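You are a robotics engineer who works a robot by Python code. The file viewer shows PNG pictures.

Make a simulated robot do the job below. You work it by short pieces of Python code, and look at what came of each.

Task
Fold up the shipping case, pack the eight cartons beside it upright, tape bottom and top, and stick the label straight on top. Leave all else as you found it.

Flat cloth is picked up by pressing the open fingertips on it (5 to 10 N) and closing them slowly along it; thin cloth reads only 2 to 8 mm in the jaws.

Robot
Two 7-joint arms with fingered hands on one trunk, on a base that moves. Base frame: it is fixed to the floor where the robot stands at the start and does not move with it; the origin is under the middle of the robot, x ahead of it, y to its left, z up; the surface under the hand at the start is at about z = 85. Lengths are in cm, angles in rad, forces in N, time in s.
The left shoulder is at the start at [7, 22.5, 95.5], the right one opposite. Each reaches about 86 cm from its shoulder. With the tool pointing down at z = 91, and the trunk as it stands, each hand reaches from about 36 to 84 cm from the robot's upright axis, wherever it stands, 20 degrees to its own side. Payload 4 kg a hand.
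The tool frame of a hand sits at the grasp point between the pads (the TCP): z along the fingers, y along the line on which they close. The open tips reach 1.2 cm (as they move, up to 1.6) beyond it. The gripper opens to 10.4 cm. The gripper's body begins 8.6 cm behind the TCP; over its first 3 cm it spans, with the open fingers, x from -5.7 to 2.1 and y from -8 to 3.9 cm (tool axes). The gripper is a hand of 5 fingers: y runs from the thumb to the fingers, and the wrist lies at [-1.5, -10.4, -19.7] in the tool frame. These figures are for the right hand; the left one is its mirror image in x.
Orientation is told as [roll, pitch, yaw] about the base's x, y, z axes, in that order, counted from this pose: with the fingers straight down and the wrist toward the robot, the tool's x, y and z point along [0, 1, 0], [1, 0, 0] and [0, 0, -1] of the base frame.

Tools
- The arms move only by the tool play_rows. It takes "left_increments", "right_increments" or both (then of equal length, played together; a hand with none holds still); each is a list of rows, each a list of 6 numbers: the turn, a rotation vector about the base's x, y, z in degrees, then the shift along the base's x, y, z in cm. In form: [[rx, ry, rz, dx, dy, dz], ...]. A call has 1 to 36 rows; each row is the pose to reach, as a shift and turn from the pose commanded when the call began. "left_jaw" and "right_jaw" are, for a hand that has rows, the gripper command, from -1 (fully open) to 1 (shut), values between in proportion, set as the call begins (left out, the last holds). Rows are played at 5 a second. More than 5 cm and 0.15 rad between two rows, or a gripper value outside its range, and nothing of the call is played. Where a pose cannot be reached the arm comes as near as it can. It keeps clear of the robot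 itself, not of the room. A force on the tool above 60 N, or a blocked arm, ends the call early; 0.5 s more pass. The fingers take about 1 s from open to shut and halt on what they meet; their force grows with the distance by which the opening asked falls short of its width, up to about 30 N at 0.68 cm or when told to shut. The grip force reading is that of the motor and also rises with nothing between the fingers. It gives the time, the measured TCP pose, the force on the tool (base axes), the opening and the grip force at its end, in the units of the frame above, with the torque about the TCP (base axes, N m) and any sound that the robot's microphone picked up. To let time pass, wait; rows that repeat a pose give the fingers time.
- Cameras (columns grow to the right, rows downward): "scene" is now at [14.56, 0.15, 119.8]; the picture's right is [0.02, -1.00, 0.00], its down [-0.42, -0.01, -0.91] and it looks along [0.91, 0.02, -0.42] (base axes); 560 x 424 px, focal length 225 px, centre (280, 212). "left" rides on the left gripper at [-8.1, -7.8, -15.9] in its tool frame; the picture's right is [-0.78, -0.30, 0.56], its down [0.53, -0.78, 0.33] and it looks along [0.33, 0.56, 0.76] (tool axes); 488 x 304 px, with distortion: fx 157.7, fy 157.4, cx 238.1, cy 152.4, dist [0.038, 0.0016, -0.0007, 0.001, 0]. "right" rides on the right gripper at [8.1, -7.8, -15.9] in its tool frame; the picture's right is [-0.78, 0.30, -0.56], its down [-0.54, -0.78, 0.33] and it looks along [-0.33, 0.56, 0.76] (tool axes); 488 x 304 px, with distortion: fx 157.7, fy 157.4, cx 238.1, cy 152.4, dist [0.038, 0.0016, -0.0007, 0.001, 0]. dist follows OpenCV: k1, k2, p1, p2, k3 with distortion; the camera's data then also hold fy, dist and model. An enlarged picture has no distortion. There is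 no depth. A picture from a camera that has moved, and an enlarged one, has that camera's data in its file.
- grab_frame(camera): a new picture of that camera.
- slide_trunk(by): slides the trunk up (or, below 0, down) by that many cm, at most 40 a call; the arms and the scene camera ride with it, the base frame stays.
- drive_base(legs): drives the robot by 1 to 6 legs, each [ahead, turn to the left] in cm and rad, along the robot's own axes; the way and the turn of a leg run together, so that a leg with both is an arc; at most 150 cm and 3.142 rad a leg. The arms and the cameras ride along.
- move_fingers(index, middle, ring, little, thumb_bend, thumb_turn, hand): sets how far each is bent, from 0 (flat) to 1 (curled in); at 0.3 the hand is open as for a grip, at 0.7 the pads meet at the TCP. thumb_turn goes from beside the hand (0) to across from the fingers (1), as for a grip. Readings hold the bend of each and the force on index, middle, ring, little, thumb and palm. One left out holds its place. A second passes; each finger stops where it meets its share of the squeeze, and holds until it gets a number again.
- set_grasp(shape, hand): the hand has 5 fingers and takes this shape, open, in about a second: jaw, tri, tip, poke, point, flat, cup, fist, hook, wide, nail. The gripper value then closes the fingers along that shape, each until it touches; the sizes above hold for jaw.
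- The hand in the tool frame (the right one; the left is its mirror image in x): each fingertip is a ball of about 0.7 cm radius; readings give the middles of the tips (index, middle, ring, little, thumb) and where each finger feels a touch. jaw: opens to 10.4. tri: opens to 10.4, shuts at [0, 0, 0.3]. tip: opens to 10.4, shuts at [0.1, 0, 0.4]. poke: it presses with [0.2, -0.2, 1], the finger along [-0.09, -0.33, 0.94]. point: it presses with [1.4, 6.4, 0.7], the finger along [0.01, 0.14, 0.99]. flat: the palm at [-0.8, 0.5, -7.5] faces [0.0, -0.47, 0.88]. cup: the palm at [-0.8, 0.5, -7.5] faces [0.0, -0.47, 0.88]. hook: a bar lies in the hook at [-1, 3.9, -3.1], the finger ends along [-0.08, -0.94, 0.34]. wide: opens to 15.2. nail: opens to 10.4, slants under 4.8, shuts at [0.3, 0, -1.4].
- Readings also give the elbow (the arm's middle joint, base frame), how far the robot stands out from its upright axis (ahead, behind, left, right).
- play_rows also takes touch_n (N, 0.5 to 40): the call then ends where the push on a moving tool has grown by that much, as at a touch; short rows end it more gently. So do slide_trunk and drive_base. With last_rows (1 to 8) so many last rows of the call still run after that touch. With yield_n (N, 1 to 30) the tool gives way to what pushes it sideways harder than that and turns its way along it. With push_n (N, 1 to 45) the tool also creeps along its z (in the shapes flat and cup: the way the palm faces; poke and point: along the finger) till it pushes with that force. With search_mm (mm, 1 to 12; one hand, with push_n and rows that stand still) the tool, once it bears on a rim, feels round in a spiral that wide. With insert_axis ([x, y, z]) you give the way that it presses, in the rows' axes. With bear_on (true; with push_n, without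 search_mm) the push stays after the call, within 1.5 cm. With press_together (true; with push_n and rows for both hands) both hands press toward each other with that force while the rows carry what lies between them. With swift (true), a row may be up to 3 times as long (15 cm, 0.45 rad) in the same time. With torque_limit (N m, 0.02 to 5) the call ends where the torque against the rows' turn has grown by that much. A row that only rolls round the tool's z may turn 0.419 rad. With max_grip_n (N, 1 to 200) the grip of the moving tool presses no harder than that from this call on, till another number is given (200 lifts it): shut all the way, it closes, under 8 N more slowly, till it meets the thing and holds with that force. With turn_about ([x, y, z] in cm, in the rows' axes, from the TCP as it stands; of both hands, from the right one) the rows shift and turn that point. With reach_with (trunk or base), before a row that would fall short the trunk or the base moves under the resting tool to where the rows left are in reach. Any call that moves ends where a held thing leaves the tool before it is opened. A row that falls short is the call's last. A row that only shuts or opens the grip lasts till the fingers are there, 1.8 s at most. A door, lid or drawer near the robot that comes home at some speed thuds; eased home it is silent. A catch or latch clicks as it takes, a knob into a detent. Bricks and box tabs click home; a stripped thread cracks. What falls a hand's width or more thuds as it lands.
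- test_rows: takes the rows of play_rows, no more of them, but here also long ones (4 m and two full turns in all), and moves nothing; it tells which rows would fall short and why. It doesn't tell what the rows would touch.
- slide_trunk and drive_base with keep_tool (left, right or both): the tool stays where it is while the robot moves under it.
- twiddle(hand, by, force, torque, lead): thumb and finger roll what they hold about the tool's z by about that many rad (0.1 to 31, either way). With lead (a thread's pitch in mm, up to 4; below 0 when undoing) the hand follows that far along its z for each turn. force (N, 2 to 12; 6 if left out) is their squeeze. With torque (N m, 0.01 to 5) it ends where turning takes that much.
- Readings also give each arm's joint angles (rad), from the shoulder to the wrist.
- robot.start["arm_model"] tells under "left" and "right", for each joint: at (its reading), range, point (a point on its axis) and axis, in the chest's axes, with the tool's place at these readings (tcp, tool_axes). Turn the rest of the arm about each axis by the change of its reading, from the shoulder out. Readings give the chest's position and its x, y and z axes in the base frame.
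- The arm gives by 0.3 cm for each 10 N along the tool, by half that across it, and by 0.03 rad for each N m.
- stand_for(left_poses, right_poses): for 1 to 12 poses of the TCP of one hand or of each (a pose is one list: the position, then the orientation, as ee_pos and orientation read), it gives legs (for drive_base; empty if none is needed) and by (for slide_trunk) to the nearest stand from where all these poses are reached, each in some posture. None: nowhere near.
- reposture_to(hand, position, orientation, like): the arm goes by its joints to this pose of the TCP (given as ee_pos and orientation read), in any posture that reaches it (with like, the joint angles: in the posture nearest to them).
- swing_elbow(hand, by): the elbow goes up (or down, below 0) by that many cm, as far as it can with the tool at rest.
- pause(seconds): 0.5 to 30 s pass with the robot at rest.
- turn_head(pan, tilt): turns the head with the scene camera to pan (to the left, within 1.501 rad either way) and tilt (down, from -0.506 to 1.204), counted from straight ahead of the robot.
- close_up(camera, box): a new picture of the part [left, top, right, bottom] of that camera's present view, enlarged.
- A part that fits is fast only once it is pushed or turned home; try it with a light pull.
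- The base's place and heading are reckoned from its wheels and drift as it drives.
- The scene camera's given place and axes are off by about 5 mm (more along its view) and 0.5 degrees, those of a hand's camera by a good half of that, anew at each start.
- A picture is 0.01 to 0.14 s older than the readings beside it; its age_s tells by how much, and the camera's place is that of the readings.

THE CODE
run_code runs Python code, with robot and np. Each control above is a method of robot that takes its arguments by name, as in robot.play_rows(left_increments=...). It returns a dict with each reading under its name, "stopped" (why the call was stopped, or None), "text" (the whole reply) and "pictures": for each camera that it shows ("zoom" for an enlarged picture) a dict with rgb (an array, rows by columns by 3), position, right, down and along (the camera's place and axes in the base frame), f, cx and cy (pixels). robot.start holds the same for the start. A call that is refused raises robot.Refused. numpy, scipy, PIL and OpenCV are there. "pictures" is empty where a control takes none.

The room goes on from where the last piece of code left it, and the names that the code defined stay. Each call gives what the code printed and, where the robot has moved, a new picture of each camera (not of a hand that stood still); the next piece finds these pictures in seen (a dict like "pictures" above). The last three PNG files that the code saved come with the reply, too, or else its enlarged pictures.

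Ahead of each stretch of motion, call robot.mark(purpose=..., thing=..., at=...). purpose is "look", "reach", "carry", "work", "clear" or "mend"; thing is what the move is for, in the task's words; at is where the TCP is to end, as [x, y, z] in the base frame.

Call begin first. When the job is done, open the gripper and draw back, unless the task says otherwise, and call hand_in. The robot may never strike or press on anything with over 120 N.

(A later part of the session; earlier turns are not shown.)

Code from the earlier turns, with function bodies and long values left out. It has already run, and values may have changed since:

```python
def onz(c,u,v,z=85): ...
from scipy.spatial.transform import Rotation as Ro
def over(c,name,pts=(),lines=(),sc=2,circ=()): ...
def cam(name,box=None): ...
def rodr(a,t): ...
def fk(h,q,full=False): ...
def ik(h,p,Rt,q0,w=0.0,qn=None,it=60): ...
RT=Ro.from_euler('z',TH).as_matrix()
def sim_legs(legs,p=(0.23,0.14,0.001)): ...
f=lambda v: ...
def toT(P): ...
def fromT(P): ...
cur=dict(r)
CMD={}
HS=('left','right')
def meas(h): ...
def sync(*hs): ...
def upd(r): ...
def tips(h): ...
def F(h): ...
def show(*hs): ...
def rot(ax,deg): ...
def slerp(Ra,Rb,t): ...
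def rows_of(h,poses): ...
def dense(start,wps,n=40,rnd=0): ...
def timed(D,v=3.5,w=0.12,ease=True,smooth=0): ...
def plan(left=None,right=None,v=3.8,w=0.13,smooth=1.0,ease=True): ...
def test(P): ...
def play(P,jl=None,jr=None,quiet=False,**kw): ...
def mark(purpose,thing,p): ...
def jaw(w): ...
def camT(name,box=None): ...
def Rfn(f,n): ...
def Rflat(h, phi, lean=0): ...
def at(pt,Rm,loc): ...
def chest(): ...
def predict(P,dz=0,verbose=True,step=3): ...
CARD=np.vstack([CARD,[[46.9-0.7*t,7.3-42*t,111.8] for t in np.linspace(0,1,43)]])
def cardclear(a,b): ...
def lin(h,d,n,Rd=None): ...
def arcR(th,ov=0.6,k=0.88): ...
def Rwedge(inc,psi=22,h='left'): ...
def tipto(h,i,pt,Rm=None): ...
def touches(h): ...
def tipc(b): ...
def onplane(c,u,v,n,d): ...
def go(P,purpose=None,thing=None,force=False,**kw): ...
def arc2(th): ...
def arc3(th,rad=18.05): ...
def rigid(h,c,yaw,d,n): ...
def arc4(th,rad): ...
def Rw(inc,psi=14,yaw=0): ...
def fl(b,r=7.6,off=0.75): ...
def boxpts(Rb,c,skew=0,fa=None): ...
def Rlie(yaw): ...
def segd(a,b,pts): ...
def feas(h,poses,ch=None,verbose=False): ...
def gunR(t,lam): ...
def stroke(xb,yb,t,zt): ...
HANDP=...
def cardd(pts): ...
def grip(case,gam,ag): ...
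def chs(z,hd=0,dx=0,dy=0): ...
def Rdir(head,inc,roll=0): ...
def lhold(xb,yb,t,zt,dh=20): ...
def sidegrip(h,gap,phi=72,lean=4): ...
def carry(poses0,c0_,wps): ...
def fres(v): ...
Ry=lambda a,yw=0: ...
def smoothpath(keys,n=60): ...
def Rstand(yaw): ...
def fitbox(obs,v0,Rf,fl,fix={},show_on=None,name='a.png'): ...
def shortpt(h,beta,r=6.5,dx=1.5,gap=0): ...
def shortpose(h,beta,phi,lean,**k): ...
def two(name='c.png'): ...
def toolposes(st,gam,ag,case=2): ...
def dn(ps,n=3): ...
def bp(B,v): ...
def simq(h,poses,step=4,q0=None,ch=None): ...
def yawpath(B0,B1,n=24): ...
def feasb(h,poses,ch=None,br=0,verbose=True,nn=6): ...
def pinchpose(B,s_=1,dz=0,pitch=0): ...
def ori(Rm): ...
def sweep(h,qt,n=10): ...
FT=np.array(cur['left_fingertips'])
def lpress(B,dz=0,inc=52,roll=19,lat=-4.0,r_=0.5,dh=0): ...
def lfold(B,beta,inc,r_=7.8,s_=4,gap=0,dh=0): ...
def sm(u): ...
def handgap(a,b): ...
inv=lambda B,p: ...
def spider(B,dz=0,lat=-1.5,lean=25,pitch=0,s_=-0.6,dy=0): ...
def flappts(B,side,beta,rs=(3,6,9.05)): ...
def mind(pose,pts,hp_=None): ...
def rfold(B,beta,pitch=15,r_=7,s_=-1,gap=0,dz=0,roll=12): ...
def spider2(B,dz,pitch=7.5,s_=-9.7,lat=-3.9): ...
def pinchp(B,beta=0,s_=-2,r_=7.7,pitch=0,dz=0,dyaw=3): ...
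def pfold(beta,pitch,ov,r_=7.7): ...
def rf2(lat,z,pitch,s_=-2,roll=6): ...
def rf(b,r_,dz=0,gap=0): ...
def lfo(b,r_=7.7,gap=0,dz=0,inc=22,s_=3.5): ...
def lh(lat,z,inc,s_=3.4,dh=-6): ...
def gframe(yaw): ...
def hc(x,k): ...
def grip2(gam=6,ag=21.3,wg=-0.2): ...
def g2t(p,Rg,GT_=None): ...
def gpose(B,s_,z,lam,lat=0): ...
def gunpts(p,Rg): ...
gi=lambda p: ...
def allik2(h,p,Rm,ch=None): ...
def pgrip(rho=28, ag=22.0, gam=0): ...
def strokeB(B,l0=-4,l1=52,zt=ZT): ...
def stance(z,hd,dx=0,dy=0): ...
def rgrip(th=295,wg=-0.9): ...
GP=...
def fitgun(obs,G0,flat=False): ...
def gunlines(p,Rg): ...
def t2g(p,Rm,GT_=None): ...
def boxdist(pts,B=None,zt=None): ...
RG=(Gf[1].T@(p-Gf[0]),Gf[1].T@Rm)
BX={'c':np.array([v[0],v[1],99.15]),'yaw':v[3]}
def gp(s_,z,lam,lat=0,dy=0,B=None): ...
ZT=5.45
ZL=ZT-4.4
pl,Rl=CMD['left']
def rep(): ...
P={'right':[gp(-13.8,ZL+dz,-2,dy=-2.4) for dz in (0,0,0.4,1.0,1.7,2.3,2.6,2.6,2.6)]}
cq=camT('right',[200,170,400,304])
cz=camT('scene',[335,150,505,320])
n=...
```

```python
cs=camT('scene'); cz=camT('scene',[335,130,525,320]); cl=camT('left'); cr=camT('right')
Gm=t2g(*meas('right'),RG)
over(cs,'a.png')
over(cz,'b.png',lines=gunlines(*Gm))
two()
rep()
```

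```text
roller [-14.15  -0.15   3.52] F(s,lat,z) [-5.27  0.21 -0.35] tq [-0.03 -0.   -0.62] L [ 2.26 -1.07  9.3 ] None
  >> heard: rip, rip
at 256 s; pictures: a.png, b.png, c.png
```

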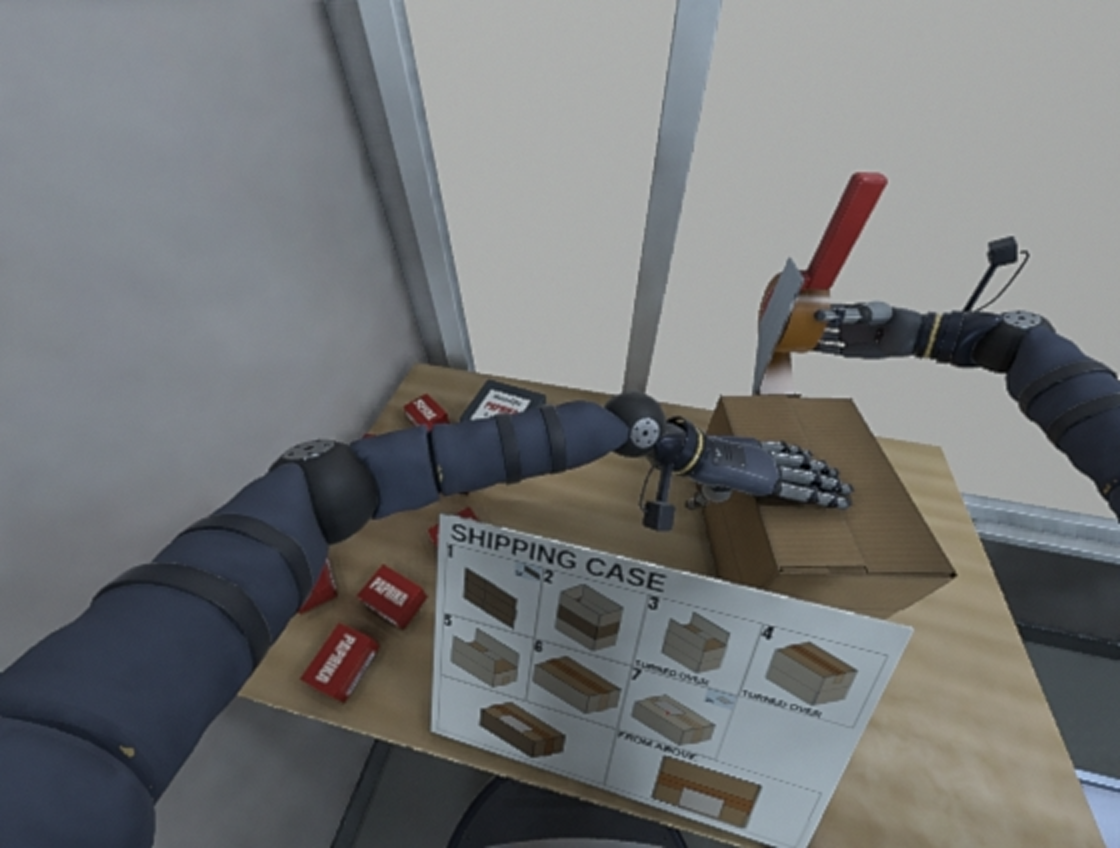

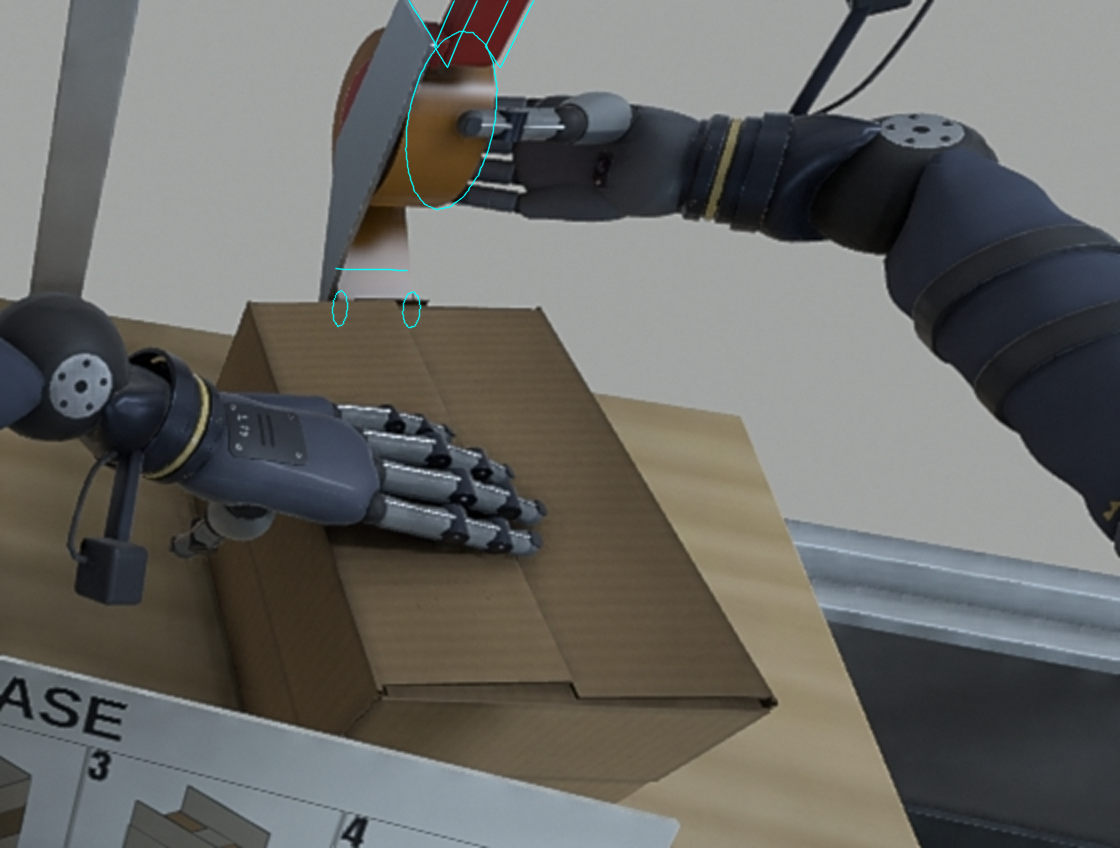

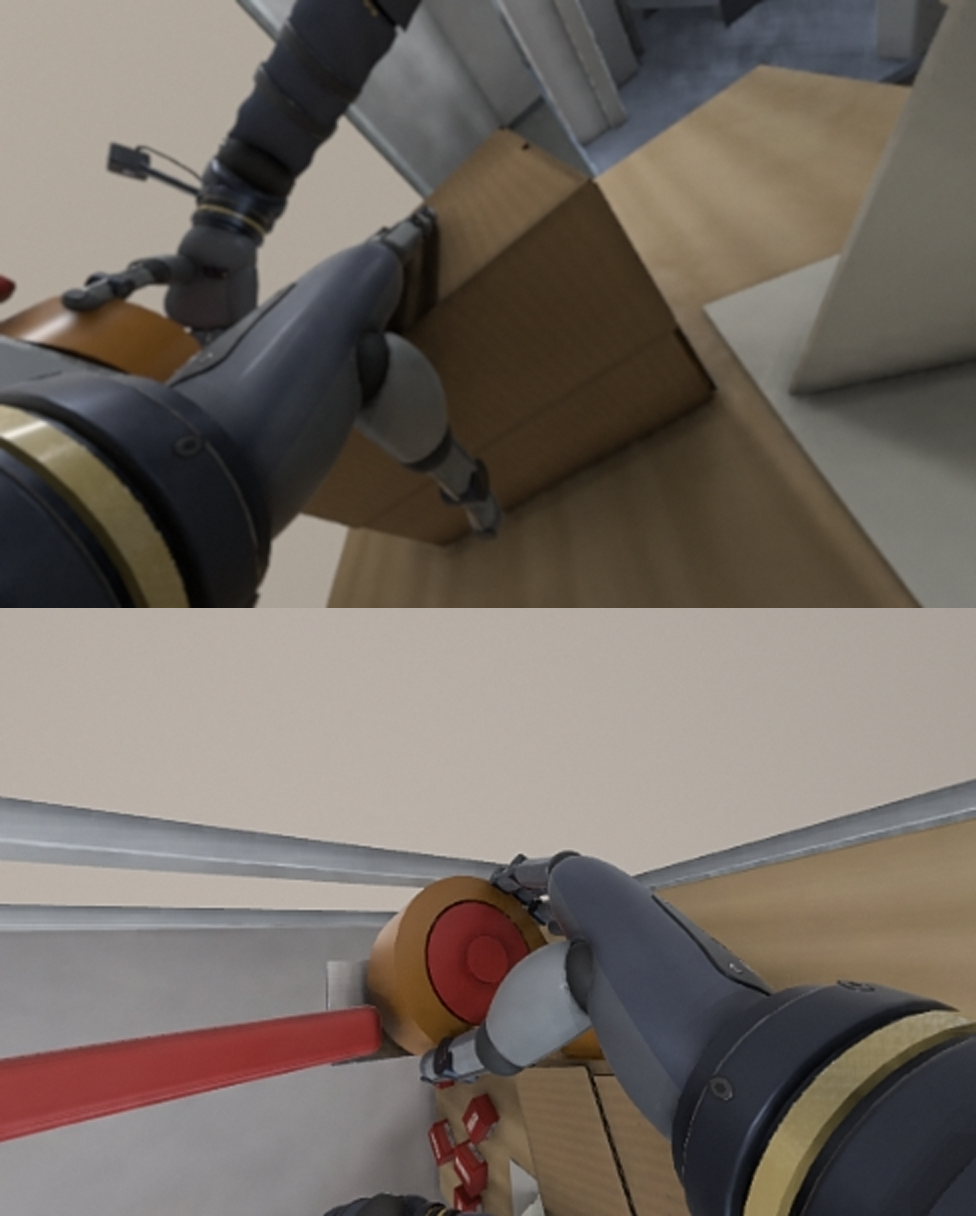

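```python
keys=[(-13.8,3.65,-2),(-13.87,4.6,-2),(-13.92,5.5,-2),(-13.78,5.92,-1.5),(-13.3,6.1,-1),(-12.3,6.08,0.5),(-11,6.05,2),(-9.3,6.05,4)]
Kp=smoothpath(keys,60)
D={'right':[gp(s_,z,l,lat=0.25*sm(min(1,i/40)),dy=-2.4+1.4*sm(i/59)) for i,(s_,z,l) in enumerate(Kp)]}
print(D['right'][0][0],CMD['right'][0])
P=timed(D,v=0.9,w=0.05); print(len(P['right']))
print('gap',handgap(meas('left'),P['right'][-1]))
r=go(P,'work','tape on the bottom seam'); rep()
cz=camT('scene',[360,180,490,290]); cl=camT('left'); cr=camT('right')
over(cz,'b.png',lines=gunlines(*t2g(*meas('right'),RG))); two()
```

```text
[ 86.77 -29.72 113.3 ] [ 86.77 -29.72 113.3 ]
10
gap 16.477233655109163
r p [ 81.37 -31.07 116.35] err [0.01 0.11 0.06] 0.2deg F [ 0.2  -0.03  1.8 ] w 10.07 ff [18.1, 14.8, 3.2, 0.0, 34.6, 0.1] el [ 45.33 -58.83 119.89] q [0.801, 1.068, -0.754, 1.236, 2.487, -0.958, 0.597]
  >> heard: rip, rip
roller [-9.31  0.14  6.12] F(s,lat,z) [-5.27  0.21 -0.35] tq [-0.02  0.01  0.28] L [-0.76 -0.    7.8 ] None
  >> heard: rip, rip
at 258 s; pictures: scene, right, b.png, c.png
```

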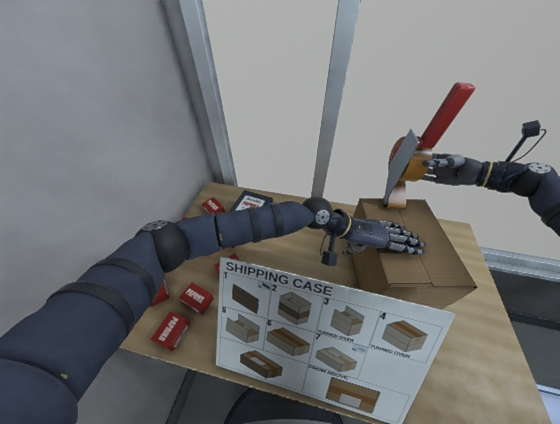

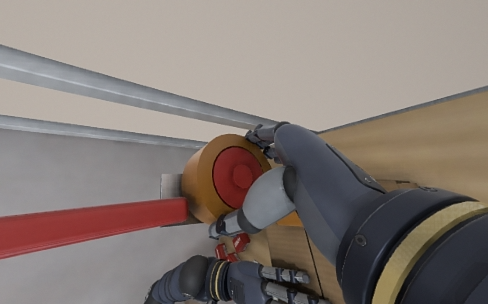

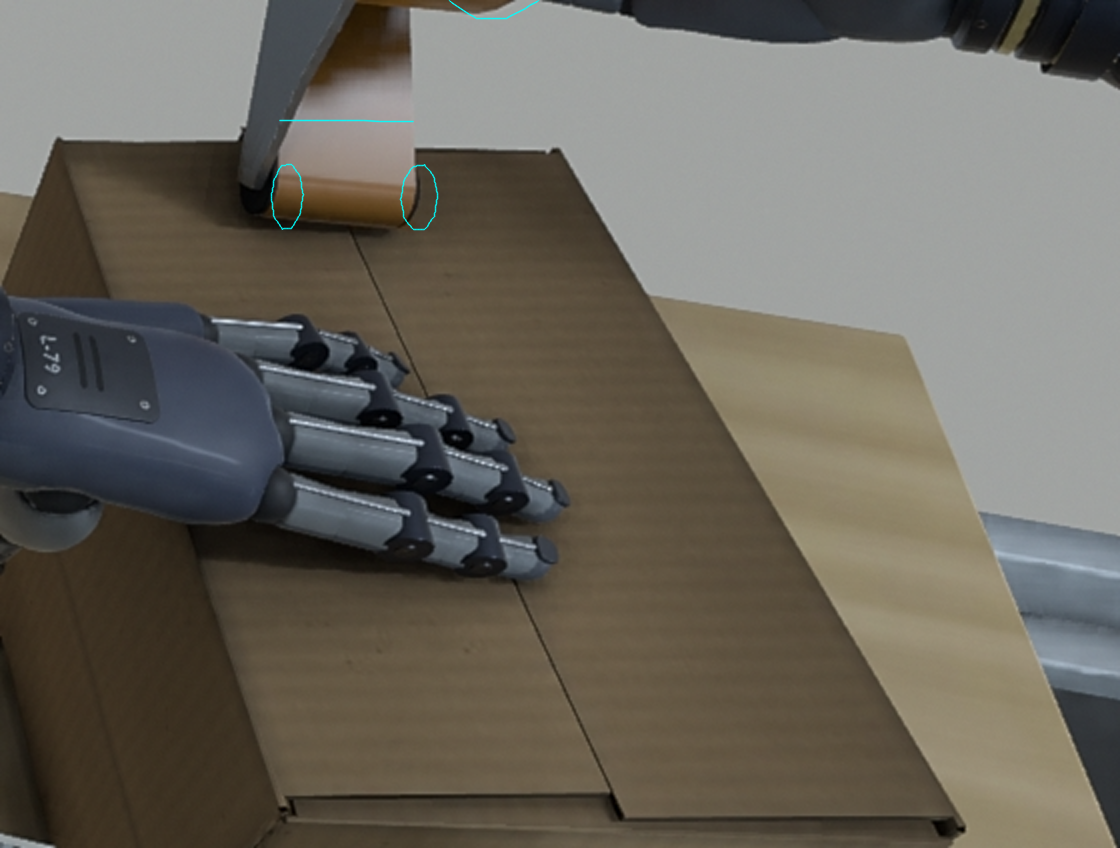

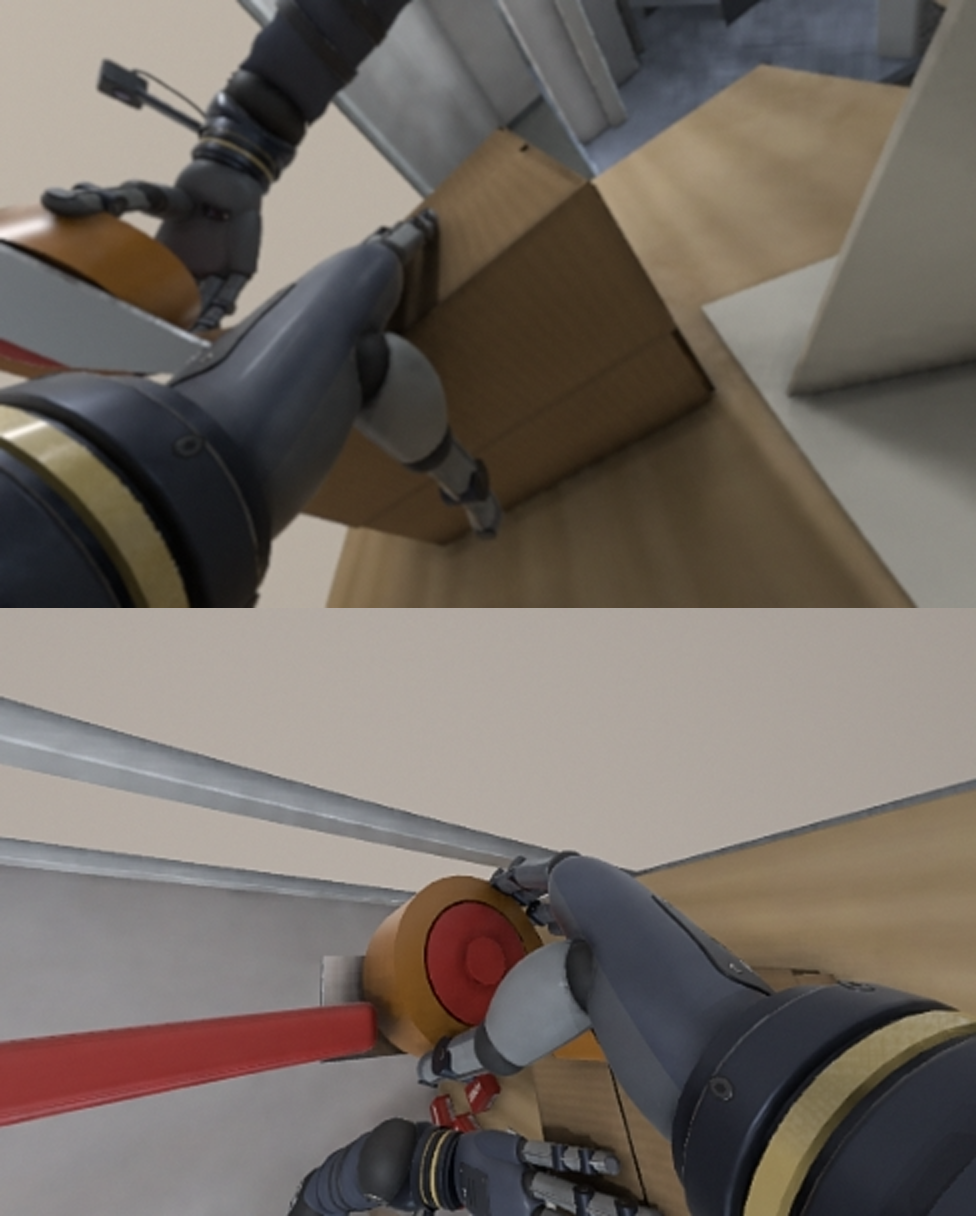

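```python
def upd(r):
    for h in HS:
        if h+'_ee_pos' in r:
            cur.pop(h+'_touch',None); cur.pop(h+'_mean force',None)
    for k,v in r.items():
        if k!='pictures': cur[k]=v
    return r
cur.pop('right_mean force',None)
Gm=t2g(*meas('right'),RG)
cg=camT('scene',[340,70,530,215]); over(cg,'a.png',lines=gunlines(*Gm))
cg2=camT('right',[120,110,330,241]); over(cg2,'b.png',lines=gunlines(*Gm),pts=[Gm[0]+Gm[1]@np.array(GP[k]) for k in ('hub','p1','p2','hs')])
rep()
```

```text
roller [-9.31  0.14  6.12] F(s,lat,z) [-0.18  0.08  5.9 ] tq [-0.02  0.01  0.28] L [-0.76 -0.    7.8 ] None
  >> heard: rip, rip
at 258 s; pictures: a.png, b.png
```

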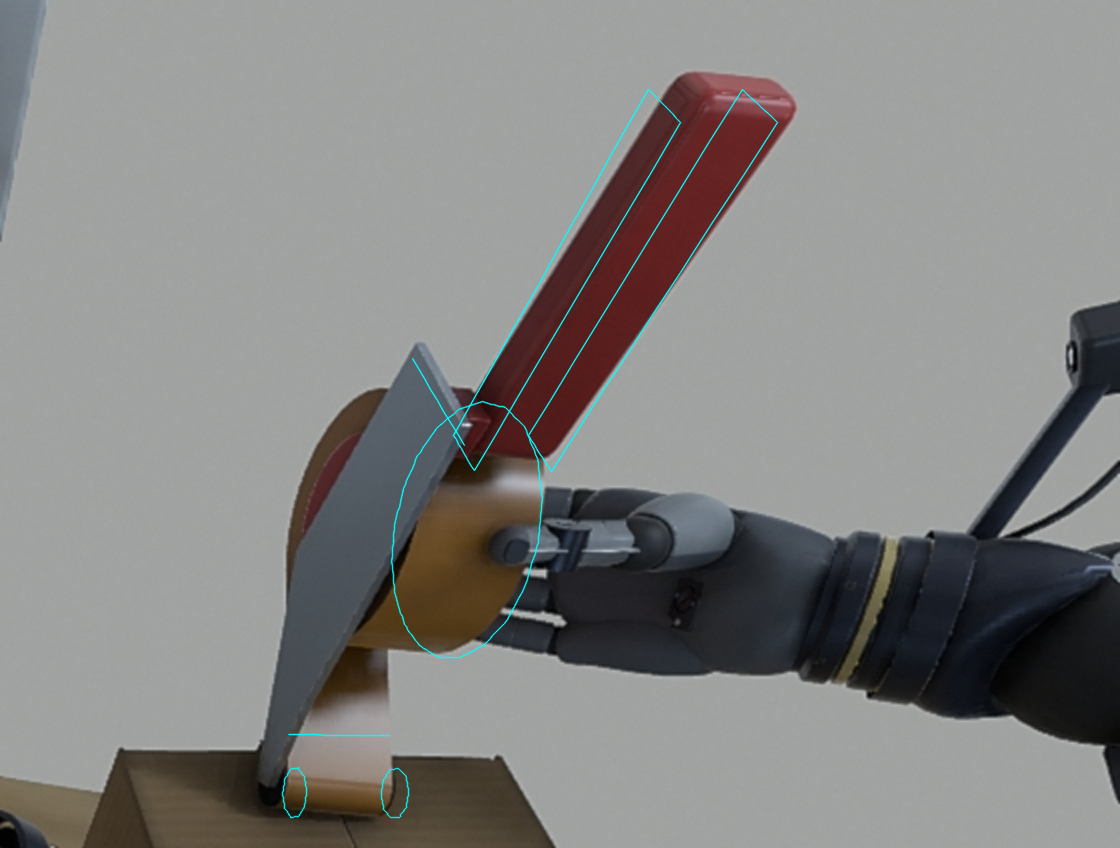

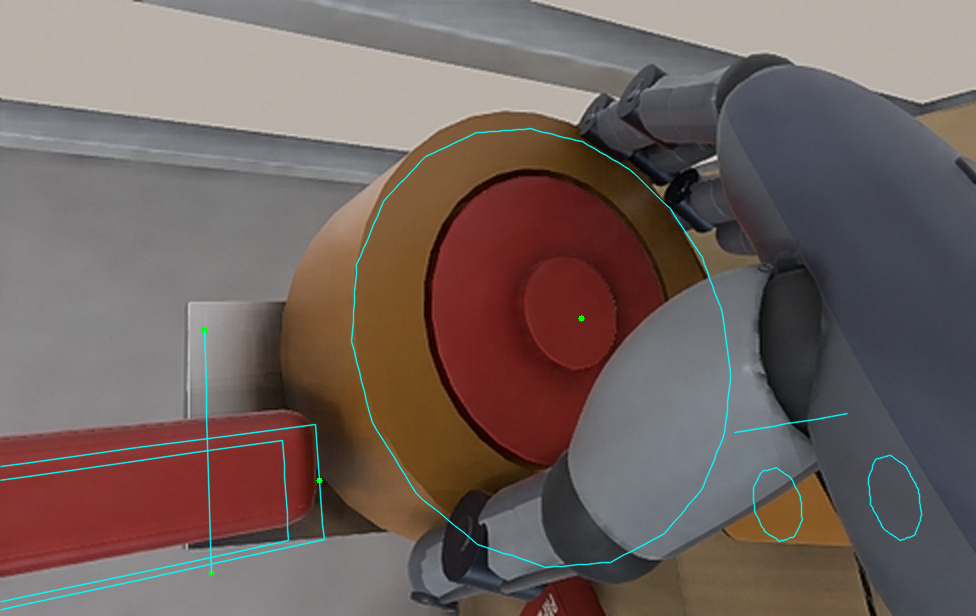

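```python
Gf=fitgun([('hub',cg2,571,313),('p1',cg2,186,548),('p2',cg2,188,302),('p2',cg,420,344),('rt',cg,381,793),('he',cg,783,90),('bt',cg,388,733)][:6],Gm)
over(cg,'a.png',lines=gunlines(*Gf)); over(cz,'b.png',lines=gunlines(*Gf))
p,Rm=meas('right'); RGn=(Gf[1].T@(p-Gf[0]),Gf[1].T@Rm)
print('roller',inv(BX,Gf[0]),'axes in box',np.array([inv(BX,BX['c']+Gf[1][:,i]) for i in range(3)]))
print(RGn)
gc=t2g(*CMD['right'],RGn); print('cmd',inv(BX,gc[0]),np.array([inv(BX,BX['c']+gc[1][:,i]) for i in range(3)]))
print('left tips',np.array([inv(BX,t) for t in tips('left')]))
print('left cmd tip',inv(BX,CMD['left'][0]+CMD['left'][1]@FT[1]), cur['left_finger forces'])
```

```text
gunfit [-0.25  0.89  0.47  3.06  2.44 -1.92] res 1.9
roller [-9.29 -0.78  6.59] axes in box [[ 0.04  0.06  1.  ]
 [-1.    0.06  0.04]
 [ 0.05  1.   -0.06]]
(array([10.5 ,  5.61,  1.31]), array([[ 0.86, -0.5 , -0.01],
       [ 0.5 ,  0.86, -0.01],
       [-0.01, -0.  , -1.  ]]))
cmd [-9.27 -0.67  6.53] [[ 0.04  0.06  1.  ]
 [-1.    0.05  0.04]
 [ 0.05  1.   -0.06]]
left tips [[  5.27   0.16   5.76]
 [  3.1    1.47   5.72]
 [  0.98   0.69   5.76]
 [ -1.59  -1.74   5.85]
 [  0.55 -14.7   -2.19]]
left cmd tip [3.38 1.35 3.35] [1.7, 4.9, 1.5, 0.1, 0.0, 0.1]
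at 258 s; pictures: a.png, b.png
```

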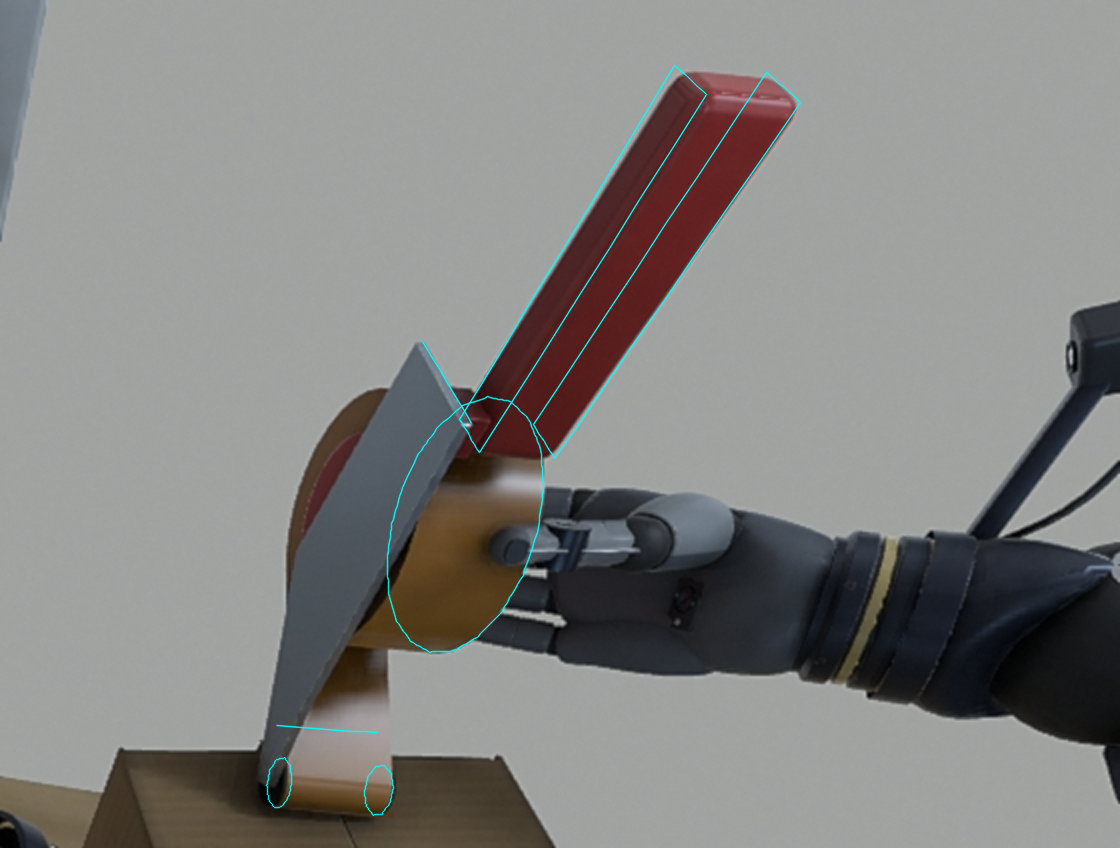

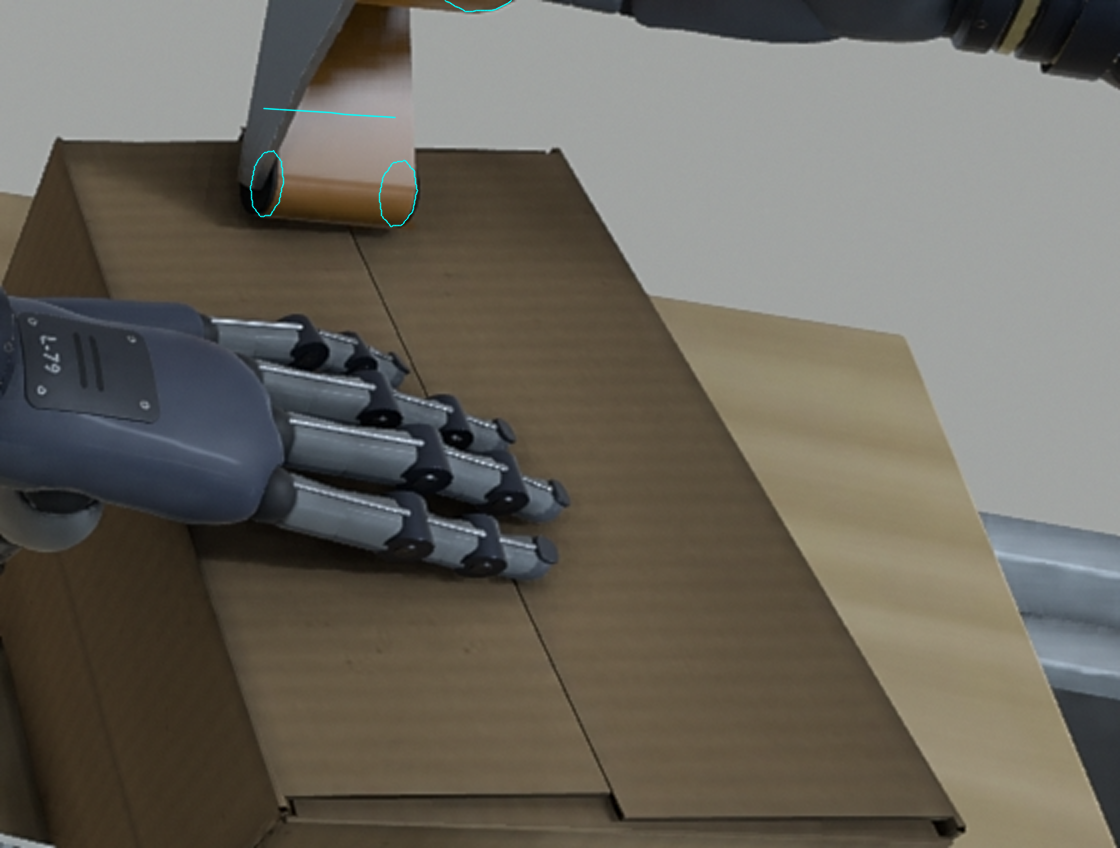

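```python
zt_=BX['c'][2]+5.35
for u,v in ((353,232),(424,392),(517,582),(609,794)): print('seam',inv(BX,onz(cz,u/2,v/2,zt_)))
for u,v in ((60,140),(557,150),(283,800),(962,825)): print('corner',inv(BX,onz(cz,u/2,v/2,zt_)))
for inc in range(0,40,2):
    e=np.degrees(Ro.from_matrix(lh(1.35,3.35,inc)[1]@CMD['left'][1].T).magnitude())
    if e<2.5: print('inc',inc,e)
RGo=RG
RG=(0.3*RGo[0]+0.7*RGn[0],RGn[1]@Ro.from_rotvec(0.3*Ro.from_matrix(RGn[1].T@RGo[1]).as_rotvec()).as_matrix())
gc=t2g(*CMD['right'],RG); print('cmd',inv(BX,gc[0]),np.array([inv(BX,BX['c']+gc[1][:,i]) for i in range(3)]))
```

```text
seam [-8.31  0.1   5.35]
seam [-1.24 -0.03  5.35]
seam [5.88 0.09 5.35]
seam [12.56 -0.12  5.35]
corner [-13.01  -9.21   5.35]
corner [-12.31   9.08   5.35]
corner [12.67 -9.19  5.35]
corner [13.51  9.1   5.35]
inc 10 0.5183898052872097
inc 12 1.5062294112768857
cmd [-9.28 -0.4   6.38] [[ 0.05  0.04  1.  ]
 [-1.    0.04  0.05]
 [ 0.04  1.   -0.04]]
at 258 s; pictures: none, as the robot has not moved
```

```python
KL=smoothpath([(1.35,3.35,10),(1.3,5.0,10.5),(0.8,6.0,11),(-2.2,6.25,14),(-5.0,6.0,17),(-5.6,5.3,18),(-5.6,4.3,18)],60)
DL=[lh(*k) for k in KL]
DR=dense(CMD['right'],[gp(-5.6,6.27,8,lat=-0.1,dy=0)],n=59)
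P=timed({'left':DL,'right':DR},v=1.6,w=0.06); print(len(P['left']))
o=predict({'left':P['left']},step=2)
print('gun-left gap',[mind(P['left'][i],gunpts(*t2g(*P['right'][i],RG)),HANDP['left']) for i in range(len(P['left']))])
```

```text
9
l 1 e0.0 el [ 44.74  16.58 117.61] wr [ 60.83  -9.88 115.23] card 0.4 [ 1.16  0.06 -1.52  1.38  1.63 -0.65 -0.59]
l 3 e0.0 el [ 44.74  18.65 118.94] wr [ 60.33  -8.14 116.97] card 2.0 [ 1.2   0.12 -1.53  1.46  1.62 -0.68 -0.53]
l 5 e0.0 el [ 44.43  20.74 120.02] wr [ 59.78  -6.2  118.1 ] card 3.2 [ 1.23  0.19 -1.54  1.53  1.61 -0.72 -0.48]
l 7 e0.0 el [ 44.02  22.07 120.39] wr [ 59.38  -4.83 117.94] card 3.4 [ 1.25  0.23 -1.56  1.57  1.6  -0.74 -0.47]
l 8 e0.0 el [ 43.93  21.99 120.05] wr [ 59.38  -4.83 117.3 ] card 2.9 [ 1.23  0.23 -1.56  1.56  1.59 -0.74 -0.48]
gun-left gap [np.float64(10.0), np.float64(9.4), np.float64(9.4), np.float64(10.1), np.float64(10.9), np.float64(11.8), np.float64(12.7), np.float64(12.9), np.float64(12.8)]
at 258 s; pictures: none, as the robot has not moved
```

```python
mark('work','tape on the bottom seam',P['right'][-1][0])
r=go(P); rep()
cz=camT('scene',[360,180,490,290]); cl=camT('left'); cr=camT('right')
over(cz,'b.png',lines=gunlines(*t2g(*meas('right'),RG)))
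print('left tips',np.array([inv(BX,t) for t in tips('left')]))
```

```text
l p [ 60.1  -18.92 100.58] err [ 0.22 -0.28  0.87] 2.6deg F [-0.29  0.75  1.7 ] w 15.62 ff [1.2, 1.3, 0.1, 0.0, 0.0, 0.0] el [ 43.83  22.41 119.62] q [1.218, 0.239, -1.532, 1.573, 1.602, -0.719, -0.508]
r p [ 76.79 -31.83 116.77] err [-0.02  0.11  0.1 ] 0.3deg F [ 0.02 -0.51  4.6 ] w 10.06 ff [19.5, 15.3, 2.6, 0.0, 37.2, 0.0] el [ 41.54 -61.52 120.42] q [0.614, 1.176, -0.625, 1.417, 2.552, -0.915, 0.483]
  >> heard: rip, rip
roller [-5.58 -0.26  6.38] F(s,lat,z) [0.1 0.5 8.7] tq [0.02 0.06 0.33] L [ 0.1 -0.8  1.7] None
  >> heard: rip, rip
left tips [[  5.4   -6.91   5.89]
 [  3.39  -5.54   5.84]
 [  0.82  -6.33   5.92]
 [ -1.53  -8.55   6.68]
 [  0.56 -22.58   0.68]]
at 261 s; pictures: scene, right, left, b.png
```

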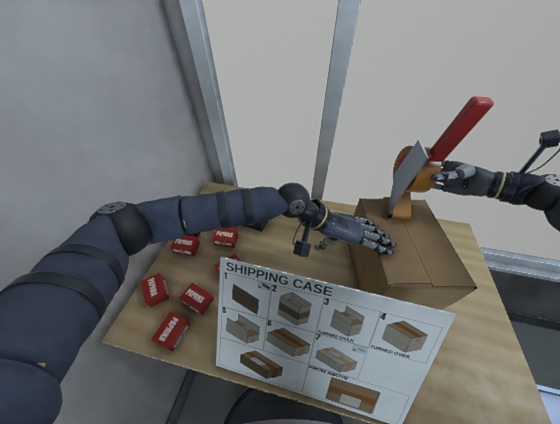

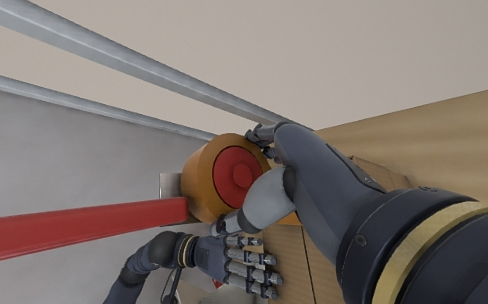

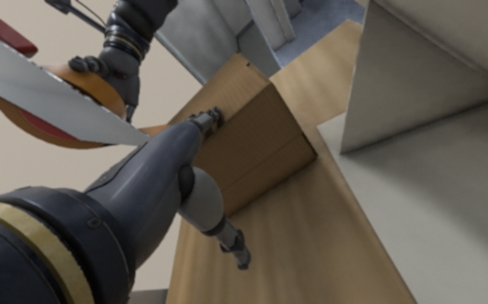

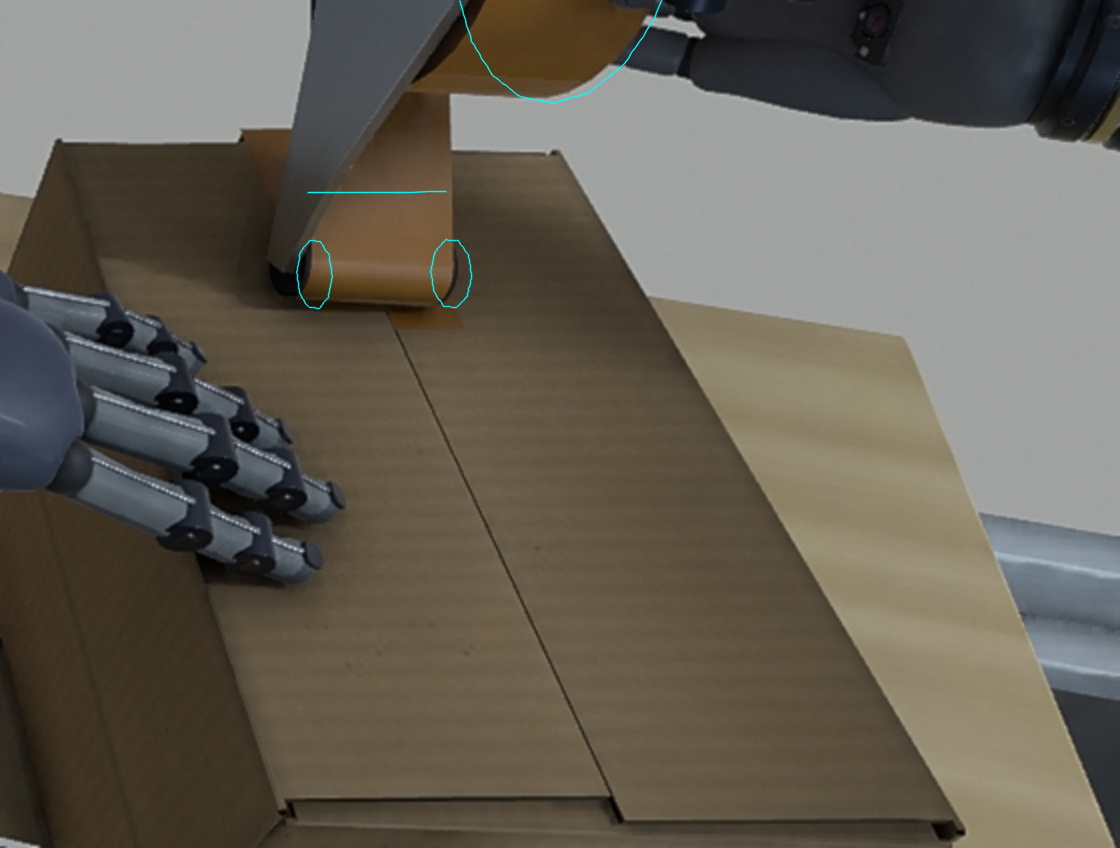

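```python
sync('left')
pl,Rl=CMD['left']
keys=[(-5.6,6.27,8),(0,6.3,14),(5,6.3,21),(9.5,6.3,29)]
Kp=smoothpath(keys,60)
DR=[gp(s_,z,l,lat=-0.1+0.3*sm(min(1,i/30))) for i,(s_,z,l) in enumerate(Kp)]
DL=[(pl+[0,0,-0.7*sm(min(1,i/25))],Rl) for i in range(60)]
P=timed({'right':DR,'left':DL},v=1.7,w=0.06); print(len(P['left']))
def gunpts2(p,Rg):
    e=[(a,0.5+(a-5)*1.3/13.1,-2.7) for a in np.arange(0,18.2,1)]+[(18.1,b,-2.7) for b in np.arange(1.8,7.5,1)]+[(a,2.2,w) for a in np.arange(16.7,29.6,1) for w in (-1.3,1.7)]
    return np.vstack([gunpts(p,Rg),np.array(e)@Rg.T+p])
print('card',[cardd(gunpts2(*t2g(*x,RG))).min().round(1) for x in P['right']])
o=predict({'right':P['right']},step=4)
r=go(P,'work','tape on the bottom seam'); rep()
cz=camT('scene',[360,180,500,300]); cl=camT('left'); cr=camT('right')
over(cz,'b.png',lines=gunlines(*t2g(*meas('right'),RG)))
```

```text
13
card [np.float64(24.1), np.float64(22.6), np.float64(21.1), np.float64(19.6), np.float64(18.1), np.float64(16.6), np.float64(15.1), np.float64(13.6), np.float64(12.2), np.float64(10.7), np.float64(9.3), np.float64(7.8), np.float64(7.2)]
r 3 e0.0 el [ 36.85 -64.56 123.81] wr [ 66.02 -55.2  118.64] card 19.0 [ 0.28  1.36 -0.45  1.62  2.83 -0.81  0.21]
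r 7 e0.0 el [ 30.2  -65.81 122.09] wr [ 59.66 -56.94 117.69] card 20.2 [-0.53  1.27  0.35  1.8   2.81 -0.82  0.09]
r 11 e0.0 el [ 23.01 -64.58 117.98] wr [ 53.44 -58.52 116.31] card 19.7 [-0.74  1.03  0.63  1.94  2.7  -0.92  0.03]
r 12 e0.0 el [ 22.23 -64.34 117.59] wr [ 52.75 -58.7  116.13] card 19.7 [-0.76  1.    0.65  1.95  2.7  -0.93  0.01]
r p [ 58.06 -36.95 117.4 ] err [-0.01  0.06 -0.04] 0.7deg F [0.05 0.3  2.5 ] w 9.94 ff [19.1, 12.7, 2.0, 0.1, 33.0, 0.0] el [ 22.4  -60.42 110.72] q [-0.52, 0.805, 0.646, 1.948, 2.407, -1.082, 0.257]
l p [ 60.06 -19.1  100.26] err [-0.04 -0.19  0.38] 1.3deg F [ 0.27 -0.24  8.7 ] w 15.67 ff [4.5, 2.7, 0.6, 0.1, 0.0, 0.0] el [ 43.7  22.6 119.2] q [1.203, 0.244, -1.529, 1.571, 1.606, -0.702, -0.525]
  >> heard: rip, rip, rip
roller [9.35 0.16 6.26] F(s,lat,z) [-0.12 -0.28  6.6 ] tq [-0.02  0.01 -0.16] L [-0.2  0.3  8.7] None
  >> heard: rip, rip, rip
at 264 s; pictures: scene, right, left, b.png
```

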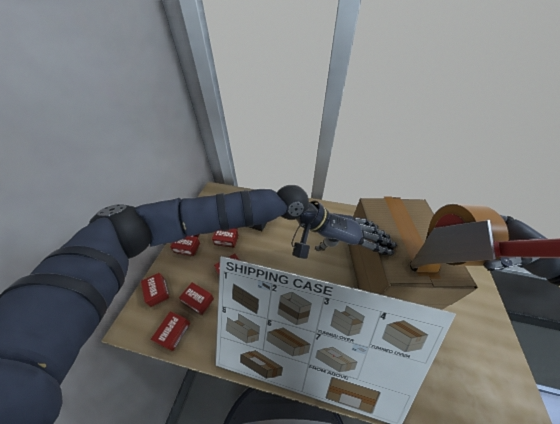

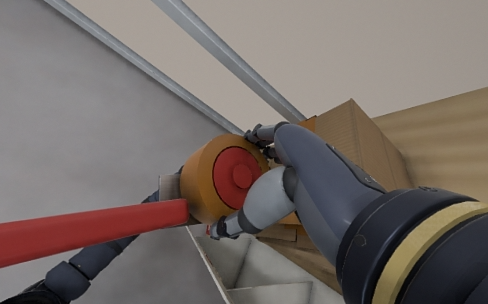

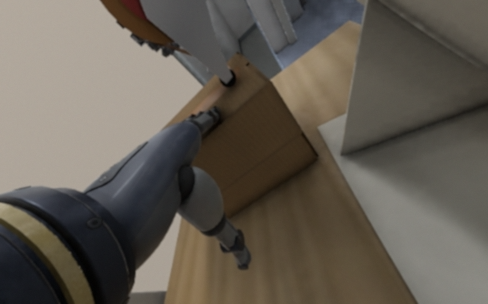

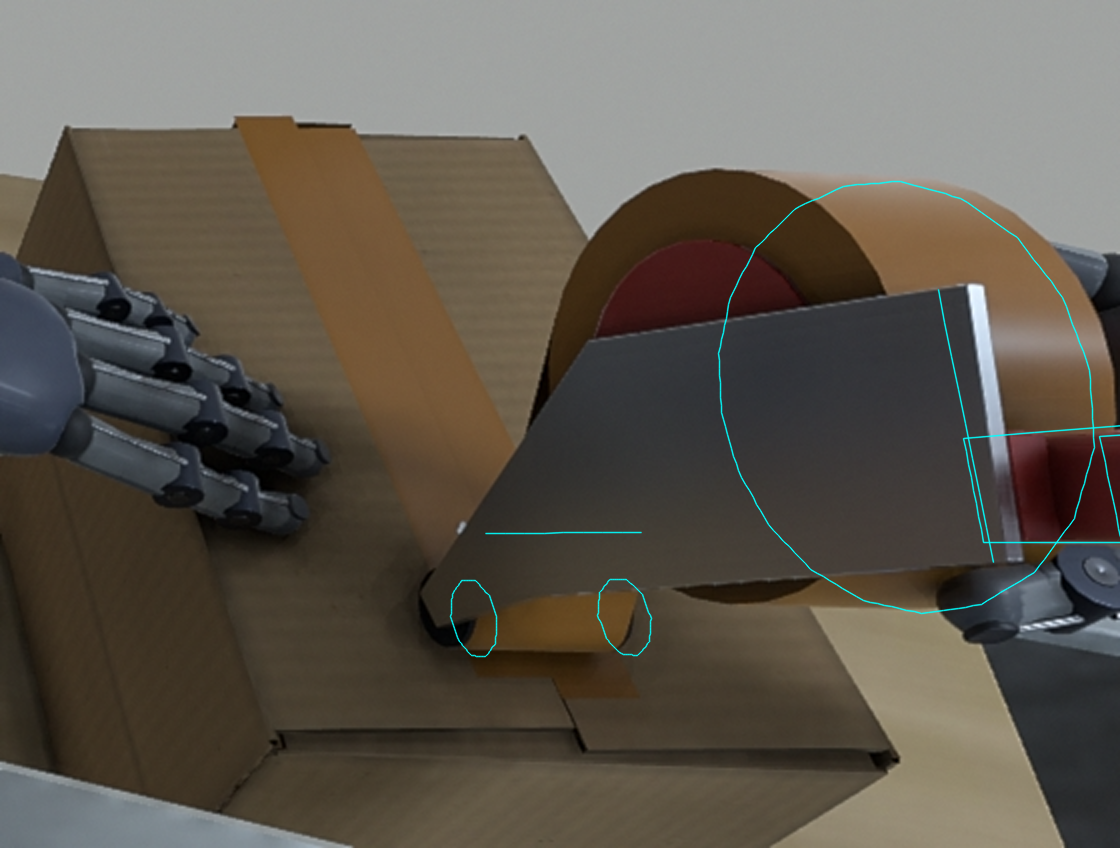

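```python
Gm=t2g(*meas('right'),RG)
cg2=camT('right',[120,110,330,241]); over(cg2,'b.png',lines=gunlines(*Gm),pts=[Gm[0]+Gm[1]@np.array(GP[k]) for k in ('hub','p1','p2','hs')])
cg3=camT('left',[90,0,330,150]); over(cg3,'a.png',lines=gunlines(*Gm))
print([None if t is None else Gm[1].T@(t-Gm[0]) for t in touches('right')], (tips('right')-Gm[0])@Gm[1])
```

```text
[array([ 8.42, 10.75,  2.39]), array([7.02, 9.87, 0.87]), array([5.86, 8.62, 1.04]), None, array([13.15,  1.47,  2.41])] [[ 8.12 11.22  1.23]
 [ 6.67 10.21  0.73]
 [ 5.51  8.91  1.03]
 [ 4.16  8.14  3.05]
 [13.43  0.86  1.05]]
at 264 s; pictures: b.png, a.png
```

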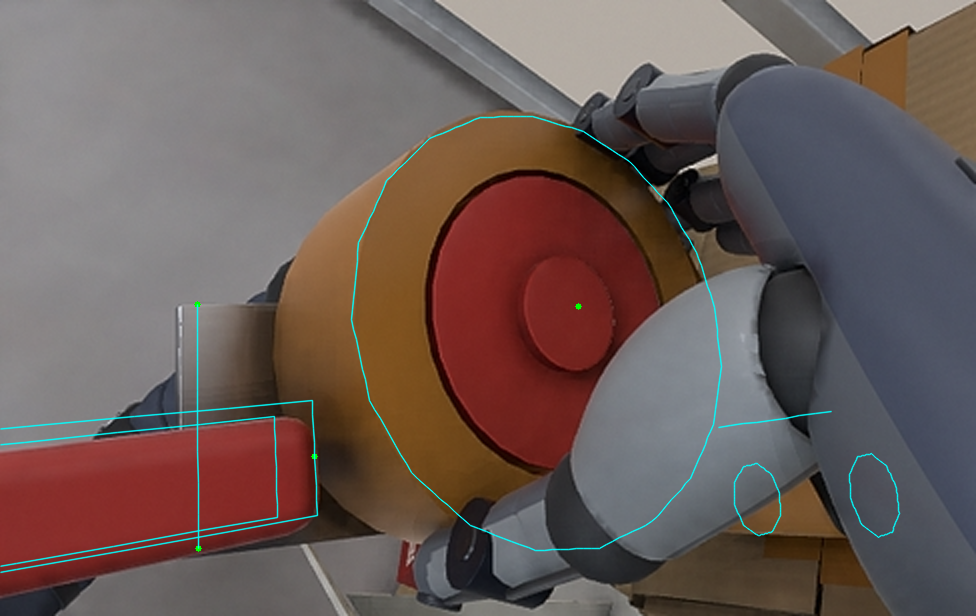

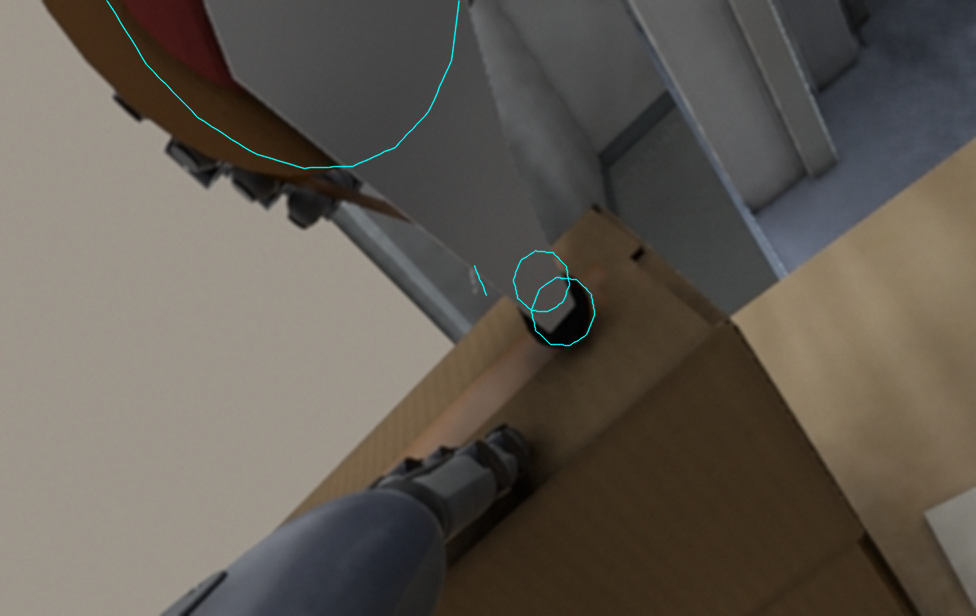

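```python
Gf=fitgun([('hub',cg2,569,314),('p1',cg2,180,558),('p2',cg2,180,306),('p2',cz,975,286),('p1',cz,1012,562),('rt',cz,608,615),((0,0,-2.6),cz,446,610),((0,0,-2.6),cg3,556,313)],Gm)
over(cz,'b.png',lines=gunlines(*Gf))
p,Rm=meas('right'); RGn=(Gf[1].T@(p-Gf[0]),Gf[1].T@Rm)
print('roller',inv(BX,Gf[0]),'axes in box',np.array([inv(BX,BX['c']+Gf[1][:,i]) for i in range(3)]))
print(RGn)
cs=camT('scene')
cc_=camT('scene',[400,260,500,340]); over(cc_,'a.png',pts=[CARD[-1]])
```

```text
gunfit [-0.14  0.66  0.32  3.33 -0.28 -1.63] res 2.1
roller [ 9.33 -0.51  6.57] axes in box [[ 0.51  0.03  0.86]
 [-0.86  0.05  0.51]
 [ 0.03  1.   -0.05]]
(array([10.25,  5.78,  1.31]), array([[ 0.85, -0.53, -0.03],
       [ 0.53,  0.85, -0.05],
       [-0.05, -0.03, -1.  ]]))
at 264 s; pictures: b.png, a.png
```

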